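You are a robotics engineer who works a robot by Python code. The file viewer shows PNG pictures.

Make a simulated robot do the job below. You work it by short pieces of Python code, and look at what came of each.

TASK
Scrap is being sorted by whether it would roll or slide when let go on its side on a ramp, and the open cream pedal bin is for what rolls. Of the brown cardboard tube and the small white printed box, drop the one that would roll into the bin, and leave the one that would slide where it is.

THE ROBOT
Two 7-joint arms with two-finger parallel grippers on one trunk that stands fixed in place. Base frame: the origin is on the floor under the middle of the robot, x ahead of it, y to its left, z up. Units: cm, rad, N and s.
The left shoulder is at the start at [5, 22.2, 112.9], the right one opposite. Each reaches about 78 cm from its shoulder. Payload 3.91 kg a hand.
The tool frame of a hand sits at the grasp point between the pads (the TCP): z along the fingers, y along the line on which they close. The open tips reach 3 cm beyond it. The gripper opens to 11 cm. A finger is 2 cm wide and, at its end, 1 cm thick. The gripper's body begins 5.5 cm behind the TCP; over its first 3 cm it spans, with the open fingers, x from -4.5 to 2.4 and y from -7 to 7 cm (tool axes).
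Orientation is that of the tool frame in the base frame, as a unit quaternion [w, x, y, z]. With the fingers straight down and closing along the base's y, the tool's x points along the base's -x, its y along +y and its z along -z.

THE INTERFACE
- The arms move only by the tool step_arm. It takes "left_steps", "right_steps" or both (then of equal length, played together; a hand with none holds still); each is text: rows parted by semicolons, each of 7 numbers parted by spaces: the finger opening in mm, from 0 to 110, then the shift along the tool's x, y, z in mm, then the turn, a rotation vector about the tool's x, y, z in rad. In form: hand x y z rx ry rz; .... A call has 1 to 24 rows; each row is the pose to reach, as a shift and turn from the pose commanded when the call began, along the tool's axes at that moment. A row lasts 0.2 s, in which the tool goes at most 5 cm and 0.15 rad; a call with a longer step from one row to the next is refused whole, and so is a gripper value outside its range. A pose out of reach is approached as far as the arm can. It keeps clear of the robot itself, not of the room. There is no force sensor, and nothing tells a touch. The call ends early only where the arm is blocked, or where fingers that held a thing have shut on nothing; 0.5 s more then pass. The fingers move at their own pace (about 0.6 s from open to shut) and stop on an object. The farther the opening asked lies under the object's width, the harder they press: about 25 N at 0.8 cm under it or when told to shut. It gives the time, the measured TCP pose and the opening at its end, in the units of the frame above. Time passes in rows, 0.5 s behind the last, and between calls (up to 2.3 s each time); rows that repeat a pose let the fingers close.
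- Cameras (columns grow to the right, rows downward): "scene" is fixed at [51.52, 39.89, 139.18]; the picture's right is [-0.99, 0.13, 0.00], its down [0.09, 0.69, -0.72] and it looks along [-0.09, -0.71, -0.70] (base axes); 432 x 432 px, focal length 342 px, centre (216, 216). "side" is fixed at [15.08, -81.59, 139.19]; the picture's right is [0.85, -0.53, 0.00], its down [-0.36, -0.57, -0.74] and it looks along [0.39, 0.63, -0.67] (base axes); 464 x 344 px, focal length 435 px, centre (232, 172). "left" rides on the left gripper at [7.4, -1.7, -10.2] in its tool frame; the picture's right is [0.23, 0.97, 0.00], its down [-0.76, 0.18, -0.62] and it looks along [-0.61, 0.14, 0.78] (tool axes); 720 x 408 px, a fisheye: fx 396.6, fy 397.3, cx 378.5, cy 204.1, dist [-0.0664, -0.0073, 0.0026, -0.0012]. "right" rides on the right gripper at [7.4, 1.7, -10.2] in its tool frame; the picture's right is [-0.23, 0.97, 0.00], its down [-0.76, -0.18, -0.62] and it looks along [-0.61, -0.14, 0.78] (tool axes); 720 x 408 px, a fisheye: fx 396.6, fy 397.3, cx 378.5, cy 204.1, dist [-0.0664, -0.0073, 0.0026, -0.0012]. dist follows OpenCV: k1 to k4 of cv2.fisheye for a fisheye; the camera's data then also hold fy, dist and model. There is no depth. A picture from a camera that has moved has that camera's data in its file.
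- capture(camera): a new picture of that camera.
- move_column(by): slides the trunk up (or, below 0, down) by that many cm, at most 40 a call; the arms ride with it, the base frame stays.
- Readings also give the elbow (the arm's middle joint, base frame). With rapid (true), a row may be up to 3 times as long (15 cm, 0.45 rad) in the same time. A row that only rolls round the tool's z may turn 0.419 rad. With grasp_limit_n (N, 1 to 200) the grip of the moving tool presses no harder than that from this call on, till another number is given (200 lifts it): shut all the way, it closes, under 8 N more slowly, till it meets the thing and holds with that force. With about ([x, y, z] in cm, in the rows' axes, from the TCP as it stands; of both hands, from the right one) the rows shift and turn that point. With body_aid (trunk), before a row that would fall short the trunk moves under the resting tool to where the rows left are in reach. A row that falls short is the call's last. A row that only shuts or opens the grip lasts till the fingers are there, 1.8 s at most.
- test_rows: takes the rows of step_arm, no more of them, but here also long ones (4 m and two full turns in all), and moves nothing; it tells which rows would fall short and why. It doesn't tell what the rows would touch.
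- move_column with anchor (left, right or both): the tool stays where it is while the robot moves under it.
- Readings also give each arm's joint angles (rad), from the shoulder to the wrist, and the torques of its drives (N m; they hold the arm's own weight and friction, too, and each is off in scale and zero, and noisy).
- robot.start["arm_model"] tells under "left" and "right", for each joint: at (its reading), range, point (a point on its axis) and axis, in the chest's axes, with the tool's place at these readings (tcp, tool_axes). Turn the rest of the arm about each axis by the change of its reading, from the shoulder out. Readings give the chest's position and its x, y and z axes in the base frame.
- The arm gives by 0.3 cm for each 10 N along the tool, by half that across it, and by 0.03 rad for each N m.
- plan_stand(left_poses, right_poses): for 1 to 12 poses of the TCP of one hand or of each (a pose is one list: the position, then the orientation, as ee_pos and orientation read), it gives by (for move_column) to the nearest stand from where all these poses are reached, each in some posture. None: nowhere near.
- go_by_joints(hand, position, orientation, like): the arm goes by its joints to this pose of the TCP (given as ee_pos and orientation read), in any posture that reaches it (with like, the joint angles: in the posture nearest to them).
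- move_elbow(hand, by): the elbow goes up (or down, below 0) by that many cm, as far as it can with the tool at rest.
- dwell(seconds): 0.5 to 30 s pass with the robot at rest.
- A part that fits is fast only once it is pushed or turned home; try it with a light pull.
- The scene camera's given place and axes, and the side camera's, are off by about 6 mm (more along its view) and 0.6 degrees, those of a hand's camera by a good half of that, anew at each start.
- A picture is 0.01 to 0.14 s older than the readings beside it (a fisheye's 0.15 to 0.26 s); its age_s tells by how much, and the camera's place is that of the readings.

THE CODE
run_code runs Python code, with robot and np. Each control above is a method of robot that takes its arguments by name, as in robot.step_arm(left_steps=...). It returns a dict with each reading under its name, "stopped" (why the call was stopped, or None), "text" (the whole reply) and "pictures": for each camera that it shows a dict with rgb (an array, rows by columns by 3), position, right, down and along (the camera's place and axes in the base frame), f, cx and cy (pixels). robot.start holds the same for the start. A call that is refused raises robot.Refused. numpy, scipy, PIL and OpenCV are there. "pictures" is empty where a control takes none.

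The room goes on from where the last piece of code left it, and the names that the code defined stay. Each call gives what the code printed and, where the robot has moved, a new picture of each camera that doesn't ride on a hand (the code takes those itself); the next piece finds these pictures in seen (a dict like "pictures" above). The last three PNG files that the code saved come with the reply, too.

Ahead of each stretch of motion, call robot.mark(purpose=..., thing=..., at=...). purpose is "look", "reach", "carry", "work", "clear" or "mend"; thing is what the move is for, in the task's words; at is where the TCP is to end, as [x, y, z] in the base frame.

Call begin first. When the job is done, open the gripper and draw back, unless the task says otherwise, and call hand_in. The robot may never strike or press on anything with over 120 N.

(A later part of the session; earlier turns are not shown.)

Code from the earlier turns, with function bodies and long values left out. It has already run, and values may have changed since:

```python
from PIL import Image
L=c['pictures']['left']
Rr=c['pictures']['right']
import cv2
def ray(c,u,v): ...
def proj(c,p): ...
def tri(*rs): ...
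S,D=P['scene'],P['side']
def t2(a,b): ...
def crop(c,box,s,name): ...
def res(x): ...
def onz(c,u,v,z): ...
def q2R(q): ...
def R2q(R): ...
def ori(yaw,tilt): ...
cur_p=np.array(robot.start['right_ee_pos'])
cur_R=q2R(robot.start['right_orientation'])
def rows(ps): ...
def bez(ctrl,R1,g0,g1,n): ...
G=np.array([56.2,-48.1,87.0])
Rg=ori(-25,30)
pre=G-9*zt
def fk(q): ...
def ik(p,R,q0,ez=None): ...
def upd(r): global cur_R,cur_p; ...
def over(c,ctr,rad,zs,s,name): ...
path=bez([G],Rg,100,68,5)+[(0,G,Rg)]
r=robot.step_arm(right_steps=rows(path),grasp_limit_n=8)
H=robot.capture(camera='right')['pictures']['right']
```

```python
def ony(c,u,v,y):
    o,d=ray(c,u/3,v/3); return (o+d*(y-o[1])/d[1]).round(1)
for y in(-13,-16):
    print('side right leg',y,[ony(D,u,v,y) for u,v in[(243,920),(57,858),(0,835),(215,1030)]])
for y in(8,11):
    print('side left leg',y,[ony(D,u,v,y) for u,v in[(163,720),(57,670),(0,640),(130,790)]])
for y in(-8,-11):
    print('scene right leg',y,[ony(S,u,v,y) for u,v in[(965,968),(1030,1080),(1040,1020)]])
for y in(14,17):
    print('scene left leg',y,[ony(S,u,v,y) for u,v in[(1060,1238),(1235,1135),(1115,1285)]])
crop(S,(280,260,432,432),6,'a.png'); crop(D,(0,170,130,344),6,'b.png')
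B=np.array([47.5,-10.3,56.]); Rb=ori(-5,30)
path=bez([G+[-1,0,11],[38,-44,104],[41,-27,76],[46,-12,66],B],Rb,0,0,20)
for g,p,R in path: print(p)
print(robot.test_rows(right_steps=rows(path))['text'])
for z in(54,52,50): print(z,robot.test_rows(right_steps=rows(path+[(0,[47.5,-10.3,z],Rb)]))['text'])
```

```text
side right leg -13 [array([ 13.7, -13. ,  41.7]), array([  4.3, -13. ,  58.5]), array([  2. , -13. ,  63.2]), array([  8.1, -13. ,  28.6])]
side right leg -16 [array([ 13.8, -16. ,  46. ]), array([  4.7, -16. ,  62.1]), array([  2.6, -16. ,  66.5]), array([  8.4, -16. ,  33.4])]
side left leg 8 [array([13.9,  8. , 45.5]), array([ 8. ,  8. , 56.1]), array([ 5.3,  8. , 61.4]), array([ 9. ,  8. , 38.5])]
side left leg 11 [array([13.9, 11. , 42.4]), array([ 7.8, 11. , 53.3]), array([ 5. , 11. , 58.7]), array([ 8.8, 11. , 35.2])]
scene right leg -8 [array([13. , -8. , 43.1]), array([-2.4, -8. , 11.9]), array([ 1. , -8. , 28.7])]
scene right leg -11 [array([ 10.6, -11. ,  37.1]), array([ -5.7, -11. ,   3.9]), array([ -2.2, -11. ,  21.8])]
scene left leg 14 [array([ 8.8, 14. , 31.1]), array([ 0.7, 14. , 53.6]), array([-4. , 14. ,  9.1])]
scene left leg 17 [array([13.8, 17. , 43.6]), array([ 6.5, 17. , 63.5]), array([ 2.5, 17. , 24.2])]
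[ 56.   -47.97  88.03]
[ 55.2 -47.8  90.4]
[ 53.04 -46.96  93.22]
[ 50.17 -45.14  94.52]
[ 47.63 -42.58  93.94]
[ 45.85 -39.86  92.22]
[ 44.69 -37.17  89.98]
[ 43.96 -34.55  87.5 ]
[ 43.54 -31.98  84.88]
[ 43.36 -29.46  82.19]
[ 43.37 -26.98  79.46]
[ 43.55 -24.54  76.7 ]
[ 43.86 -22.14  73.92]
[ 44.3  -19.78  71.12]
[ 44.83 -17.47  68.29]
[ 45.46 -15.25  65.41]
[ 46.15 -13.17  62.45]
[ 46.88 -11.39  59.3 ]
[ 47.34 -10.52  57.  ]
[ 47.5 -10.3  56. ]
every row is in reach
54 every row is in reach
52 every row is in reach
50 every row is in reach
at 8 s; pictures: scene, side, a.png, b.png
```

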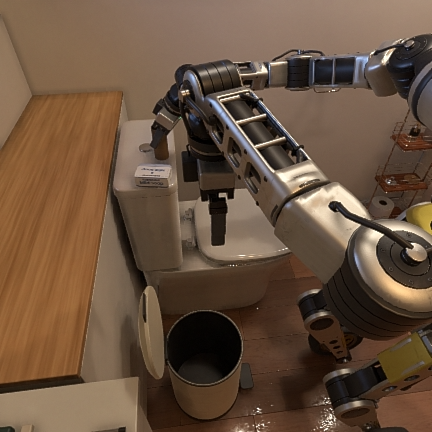

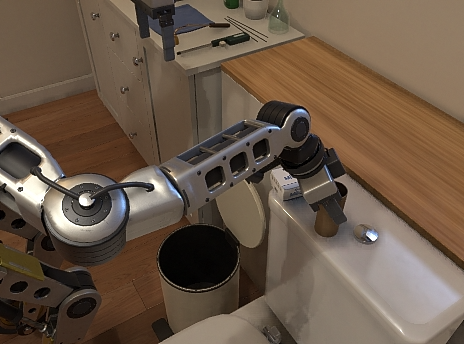

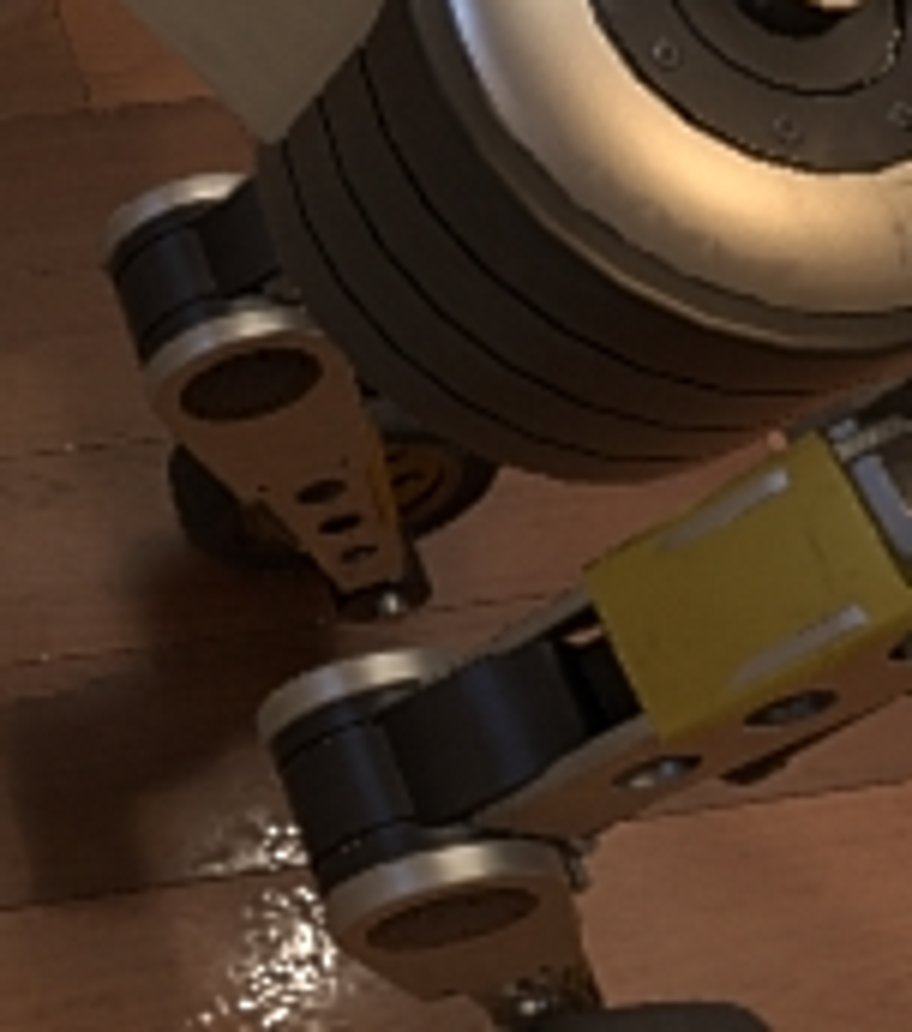

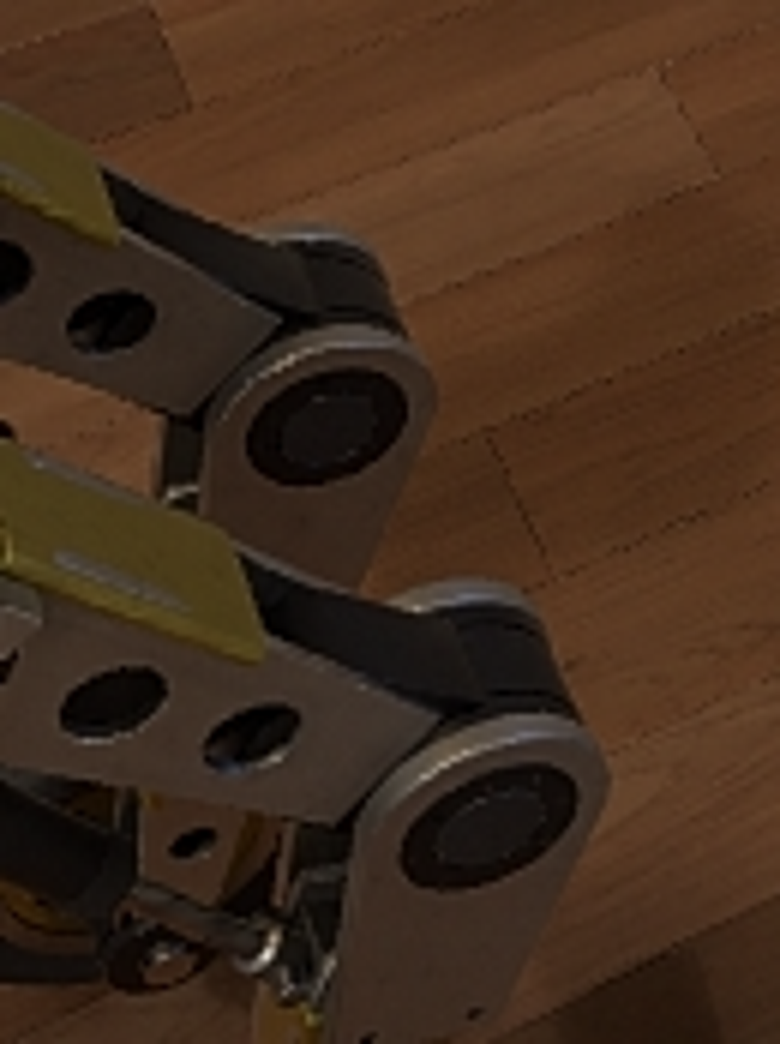

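```python
B=np.array([48,-9.8,53.])
path=bez([G+[-1,0,11],[38,-44,104],[41,-27,76],[47,-11,64],B],Rb,0,0,20)
t=robot.test_rows(right_steps=rows(path))['text']; print(t)
assert 'every row' in t
robot.mark(purpose='carry',thing='brown cardboard tube',at=[48,-9.8,39])
r=robot.step_arm(right_steps=rows(path)); upd(r)
H=robot.capture(camera='right')['pictures']['right']; over(H,[48.5,-9.6],12.2,[34],2,'h.png')
if r['stopped'] is None and r['right_grip_width']>3 and np.linalg.norm(cur_p-B)<1.5:
    r=robot.move_column(by=-14); upd(r)
```

```text
every row is in reach
time_s: 12.1
left_ee_pos: [46.53, -2.58, 100.55]
left_orientation: [0.0, 0.0, 1.0, 0.0]
left_grip_width: 11.01
left_joint angles: [1.574, 0.096, -1.347, 1.316, 1.518, -1.787, 1.215]
left_joint torques: [13.45, 1.16, 4.88, 1.02, 0.17, -0.14, -0.28]
left_elbow: [34.82, 23.22, 113.22]
right_ee_pos: [48.04, -9.79, 53.07]
right_orientation: [0.26, 0.044, 0.965, -0.01]
right_grip_width: 3.97
right_joint angles: [0.735, 0.091, -1.803, 0.689, -2.801, 0.623, -1.545]
right_joint torques: [10.41, -2.69, 2.55, 0.75, -0.15, -0.11, -0.08]
right_elbow: [25.08, -22.93, 90.46]
right joints allow a turn about the tool's z of: [4.538, -1.92]
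trunk travel left (down, up): [-37.1, 11.1]
chest position: [0.03, 0.08, 112.97]
chest axes: [[1.0, 0.0, 0.0], [0.0, 1.0, 0.0], [0.0, 0.0, 1.0]]
time_s: 14.3
left_ee_pos: [46.51, -2.55, 86.78]
left_orientation: [0.0, 0.0, 1.0, 0.0]
left_grip_width: 11.01
left_joint angles: [1.578, 0.094, -1.346, 1.314, 1.518, -1.791, 1.215]
left_joint torques: [12.81, 1.21, 4.87, 0.68, 0.07, 0.08, -0.22]
left_elbow: [34.76, 23.23, 99.6]
right_ee_pos: [47.96, -9.86, 39.19]
right_orientation: [0.259, 0.045, 0.965, -0.011]
right_grip_width: 3.97
right_joint angles: [0.74, 0.098, -1.805, 0.703, -2.801, 0.63, -1.539]
right_joint torques: [10.42, -2.93, 2.27, 0.55, -0.26, -0.13, -0.07]
right_elbow: [24.66, -23.02, 76.76]
trunk travel left (down, up): [-23.1, 25.1]
chest position: [0.05, -0.03, 98.82]
chest axes: [[1.0, 0.0, -0.0001], [0.0, 1.0, 0.0], [0.0001, 0.0, 1.0]]
at 14 s; pictures: scene, side, h.png
```

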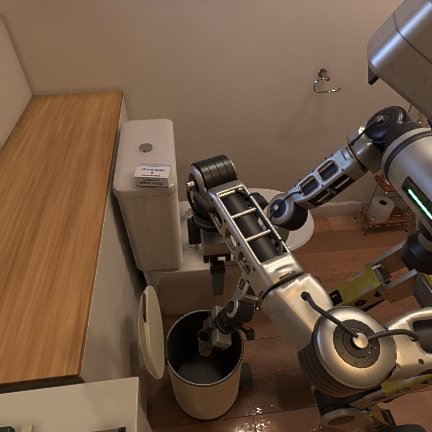

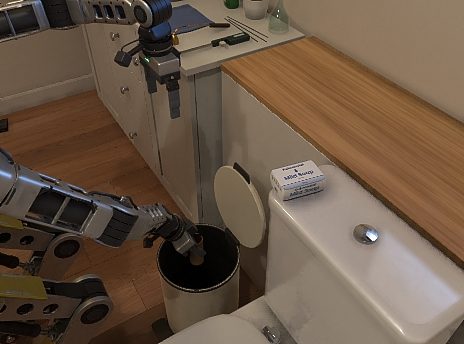

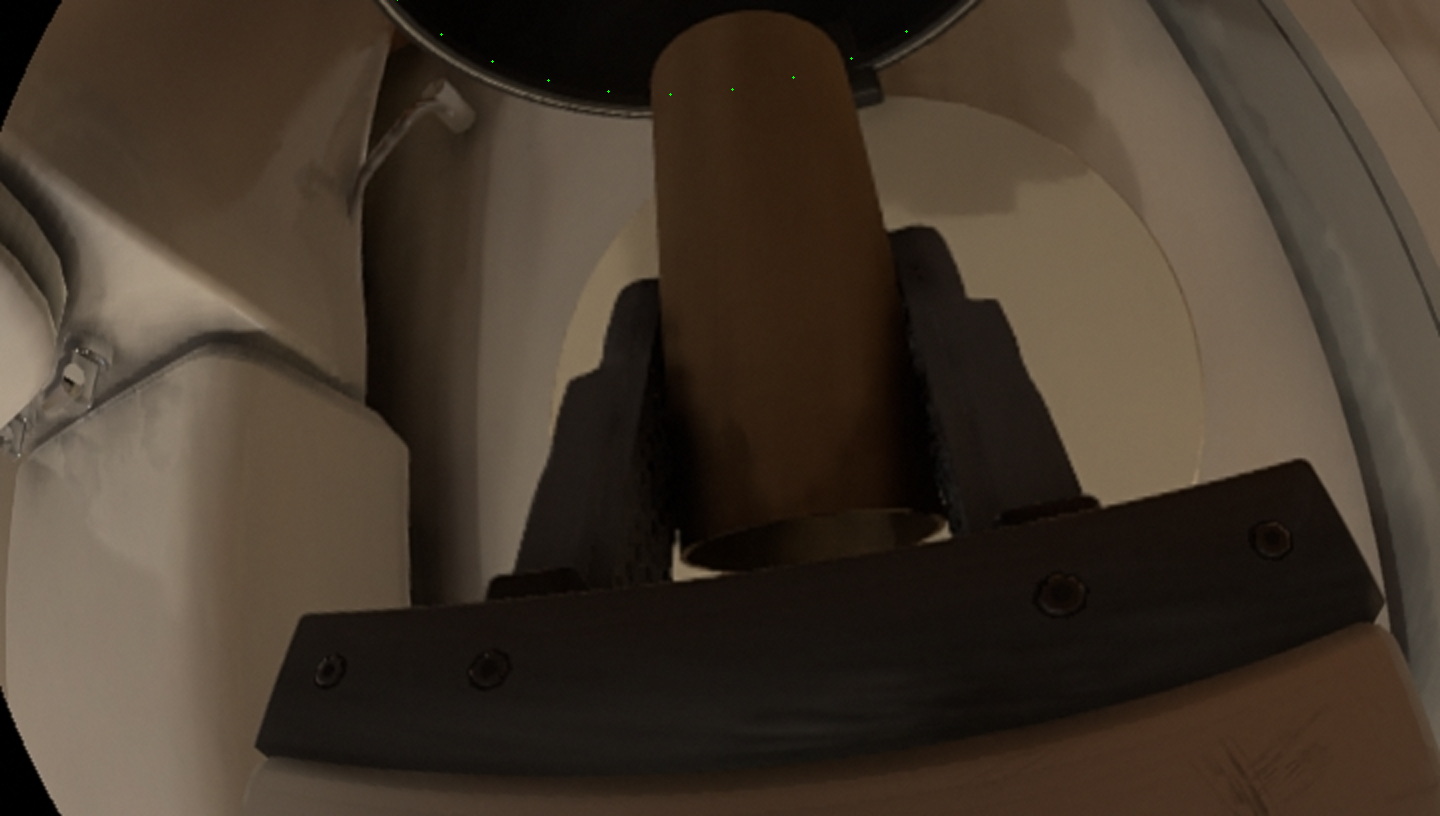

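```python
E=np.array([39,-19,55.])
path=[(110,cur_p,cur_R)]+bez([cur_p+[-3,0,9],E],ori(5,5),110,110,8)
t=robot.test_rows(right_steps=rows(path))['text']; print(t)
assert 'every row' in t
robot.mark(purpose='clear',thing='brown cardboard tube',at=E.tolist())
r=robot.step_arm(right_steps=rows(path)); upd(r)
H=robot.capture(camera='right')['pictures']['right']; L2=robot.capture(camera='left')['pictures']['left']
gam=lambda a:(255*(a/255.)**.55).astype('uint8')
Image.fromarray(gam(np.vstack([H['rgb'],L2['rgb']]))).save('h.png')
S2=robot.capture(camera='scene')['pictures']['scene']; D2=robot.capture(camera='side')['pictures']['side']
Image.fromarray(gam(np.hstack([S['rgb'][280:425,130:265],S2['rgb'][280:425,130:265]]))).resize((1350,725),Image.BICUBIC).save('a.png')
Image.fromarray(np.hstack([D['rgb'][150:340,150:390],D2['rgb'][150:340,150:390]])).resize((1440,570),Image.BICUBIC).save('b.png')
```

```text
every row is in reach
time_s: 17.0
left_ee_pos: [46.5, -2.53, 86.53]
left_orientation: [0.0, 0.0, 1.0, 0.0]
left_grip_width: 11.01
left_joint angles: [1.576, 0.094, -1.346, 1.314, 1.518, -1.791, 1.215]
left_joint torques: [14.36, 0.84, 5.03, 0.58, 0.12, -0.09, -0.24]
left_elbow: [34.77, 23.23, 99.46]
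right_ee_pos: [39.11, -18.93, 54.9]
right_orientation: [0.045, -0.044, 0.998, 0.003]
right_grip_width: 10.97
right_joint angles: [1.145, 0.745, -1.881, 1.73, -2.122, 1.016, -2.025]
right_joint torques: [9.74, 1.53, 4.21, 1.32, -0.08, -0.16, -0.08]
right_elbow: [25.84, -40.85, 88.98]
right joints allow a turn about the tool's z of: [5.76, -1.047]
trunk travel left (down, up): [-23.1, 25.1]
chest position: [0.05, -0.03, 98.77]
chest axes: [[1.0, 0.0, 0.0], [0.0, 1.0, 0.0], [0.0, 0.0, 1.0]]
at 17 s; pictures: scene, side, h.png, a.png, b.png
```

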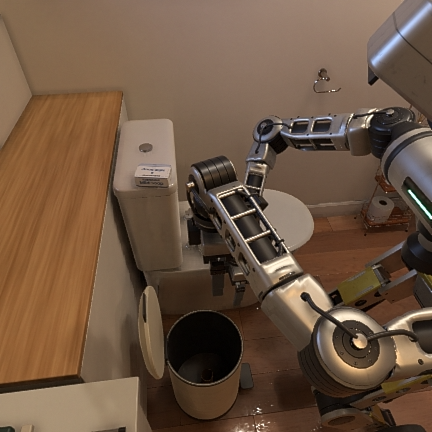

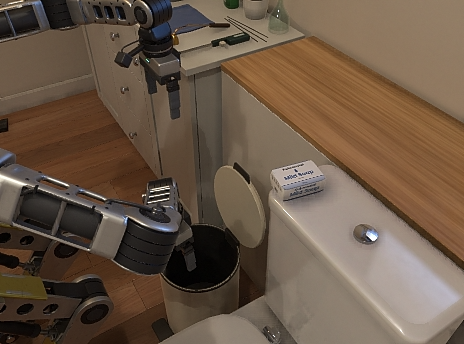

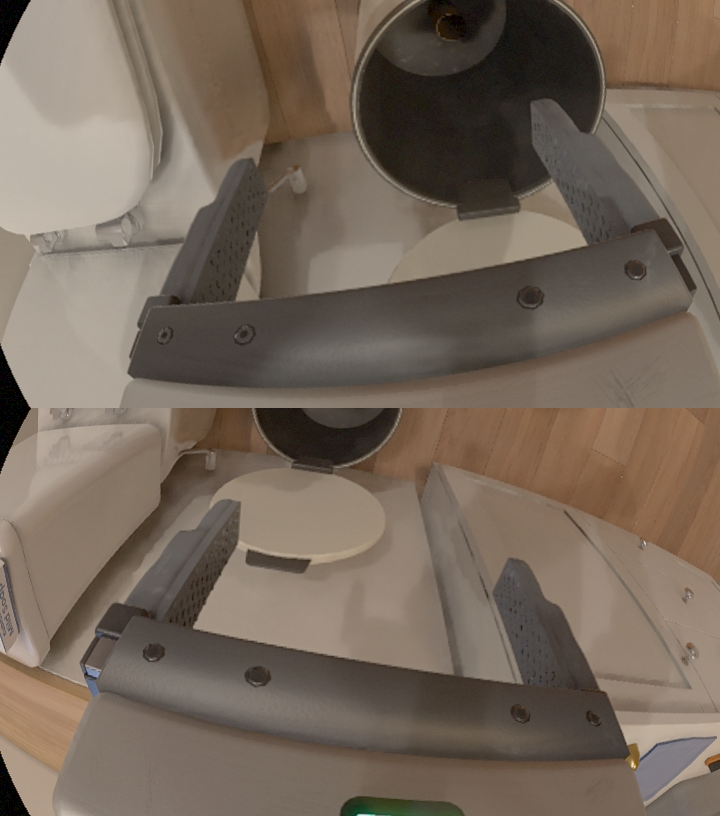

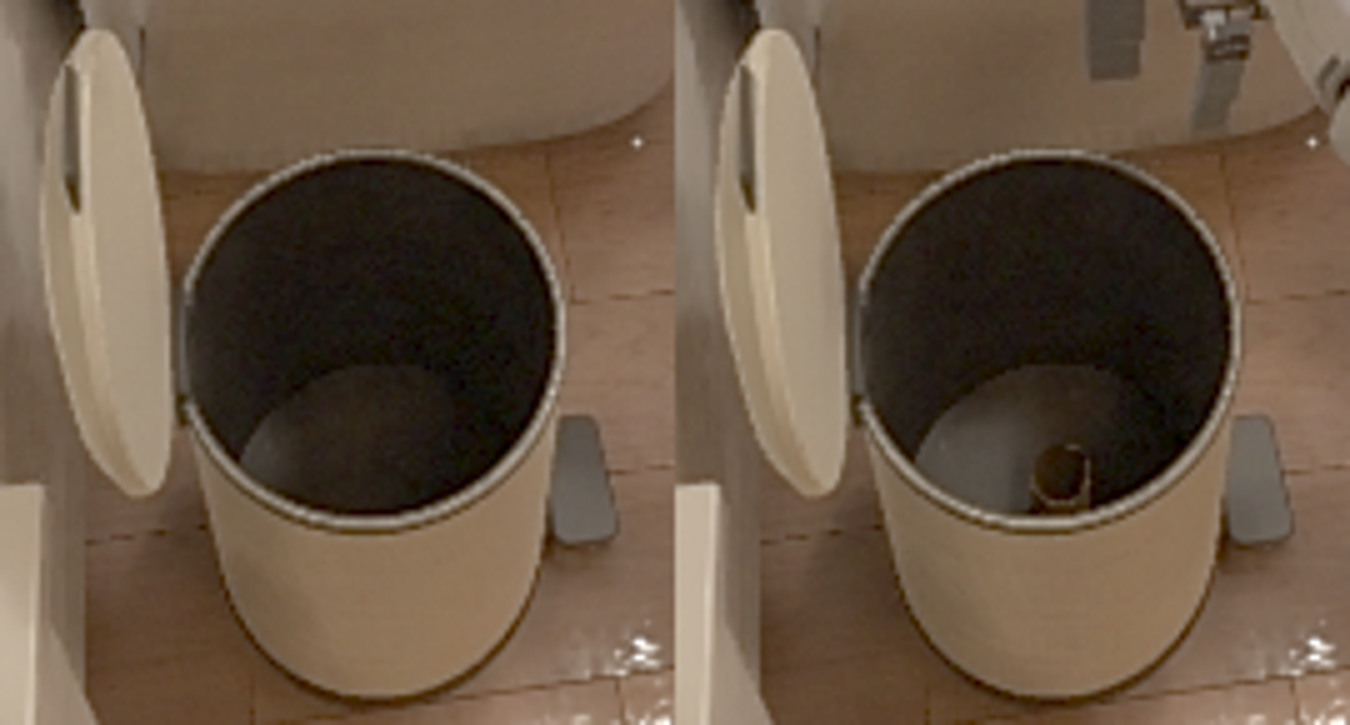

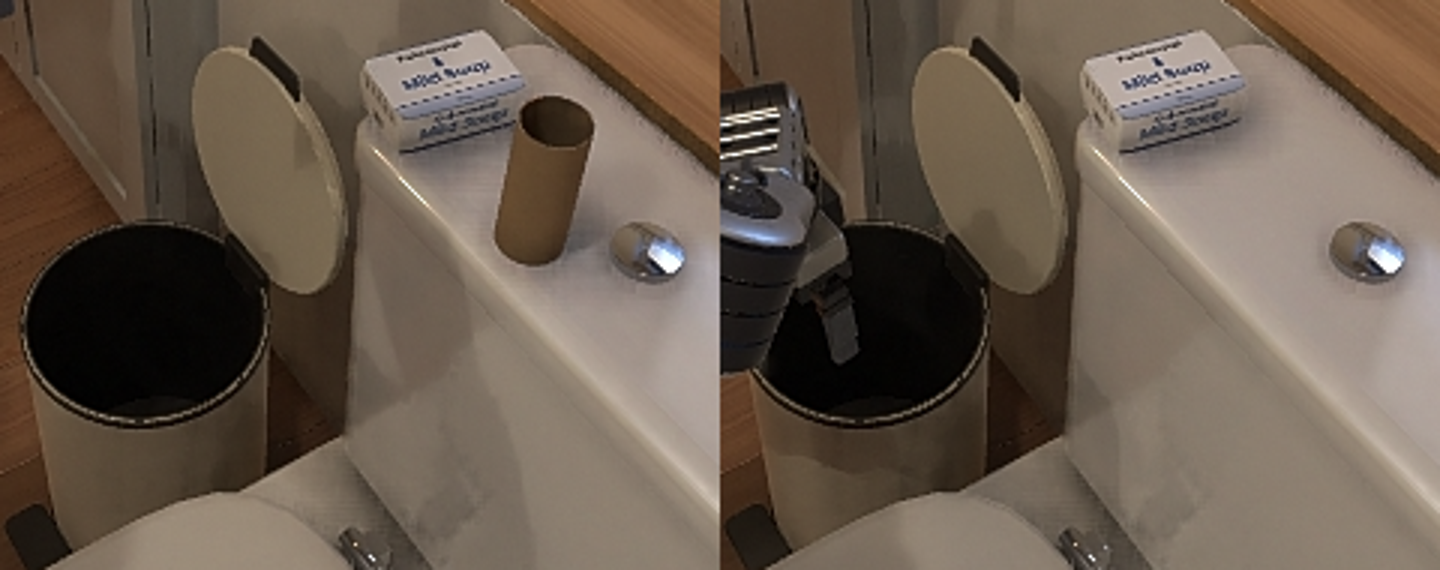

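Request:
hand_in()

```text
Handed in.
```

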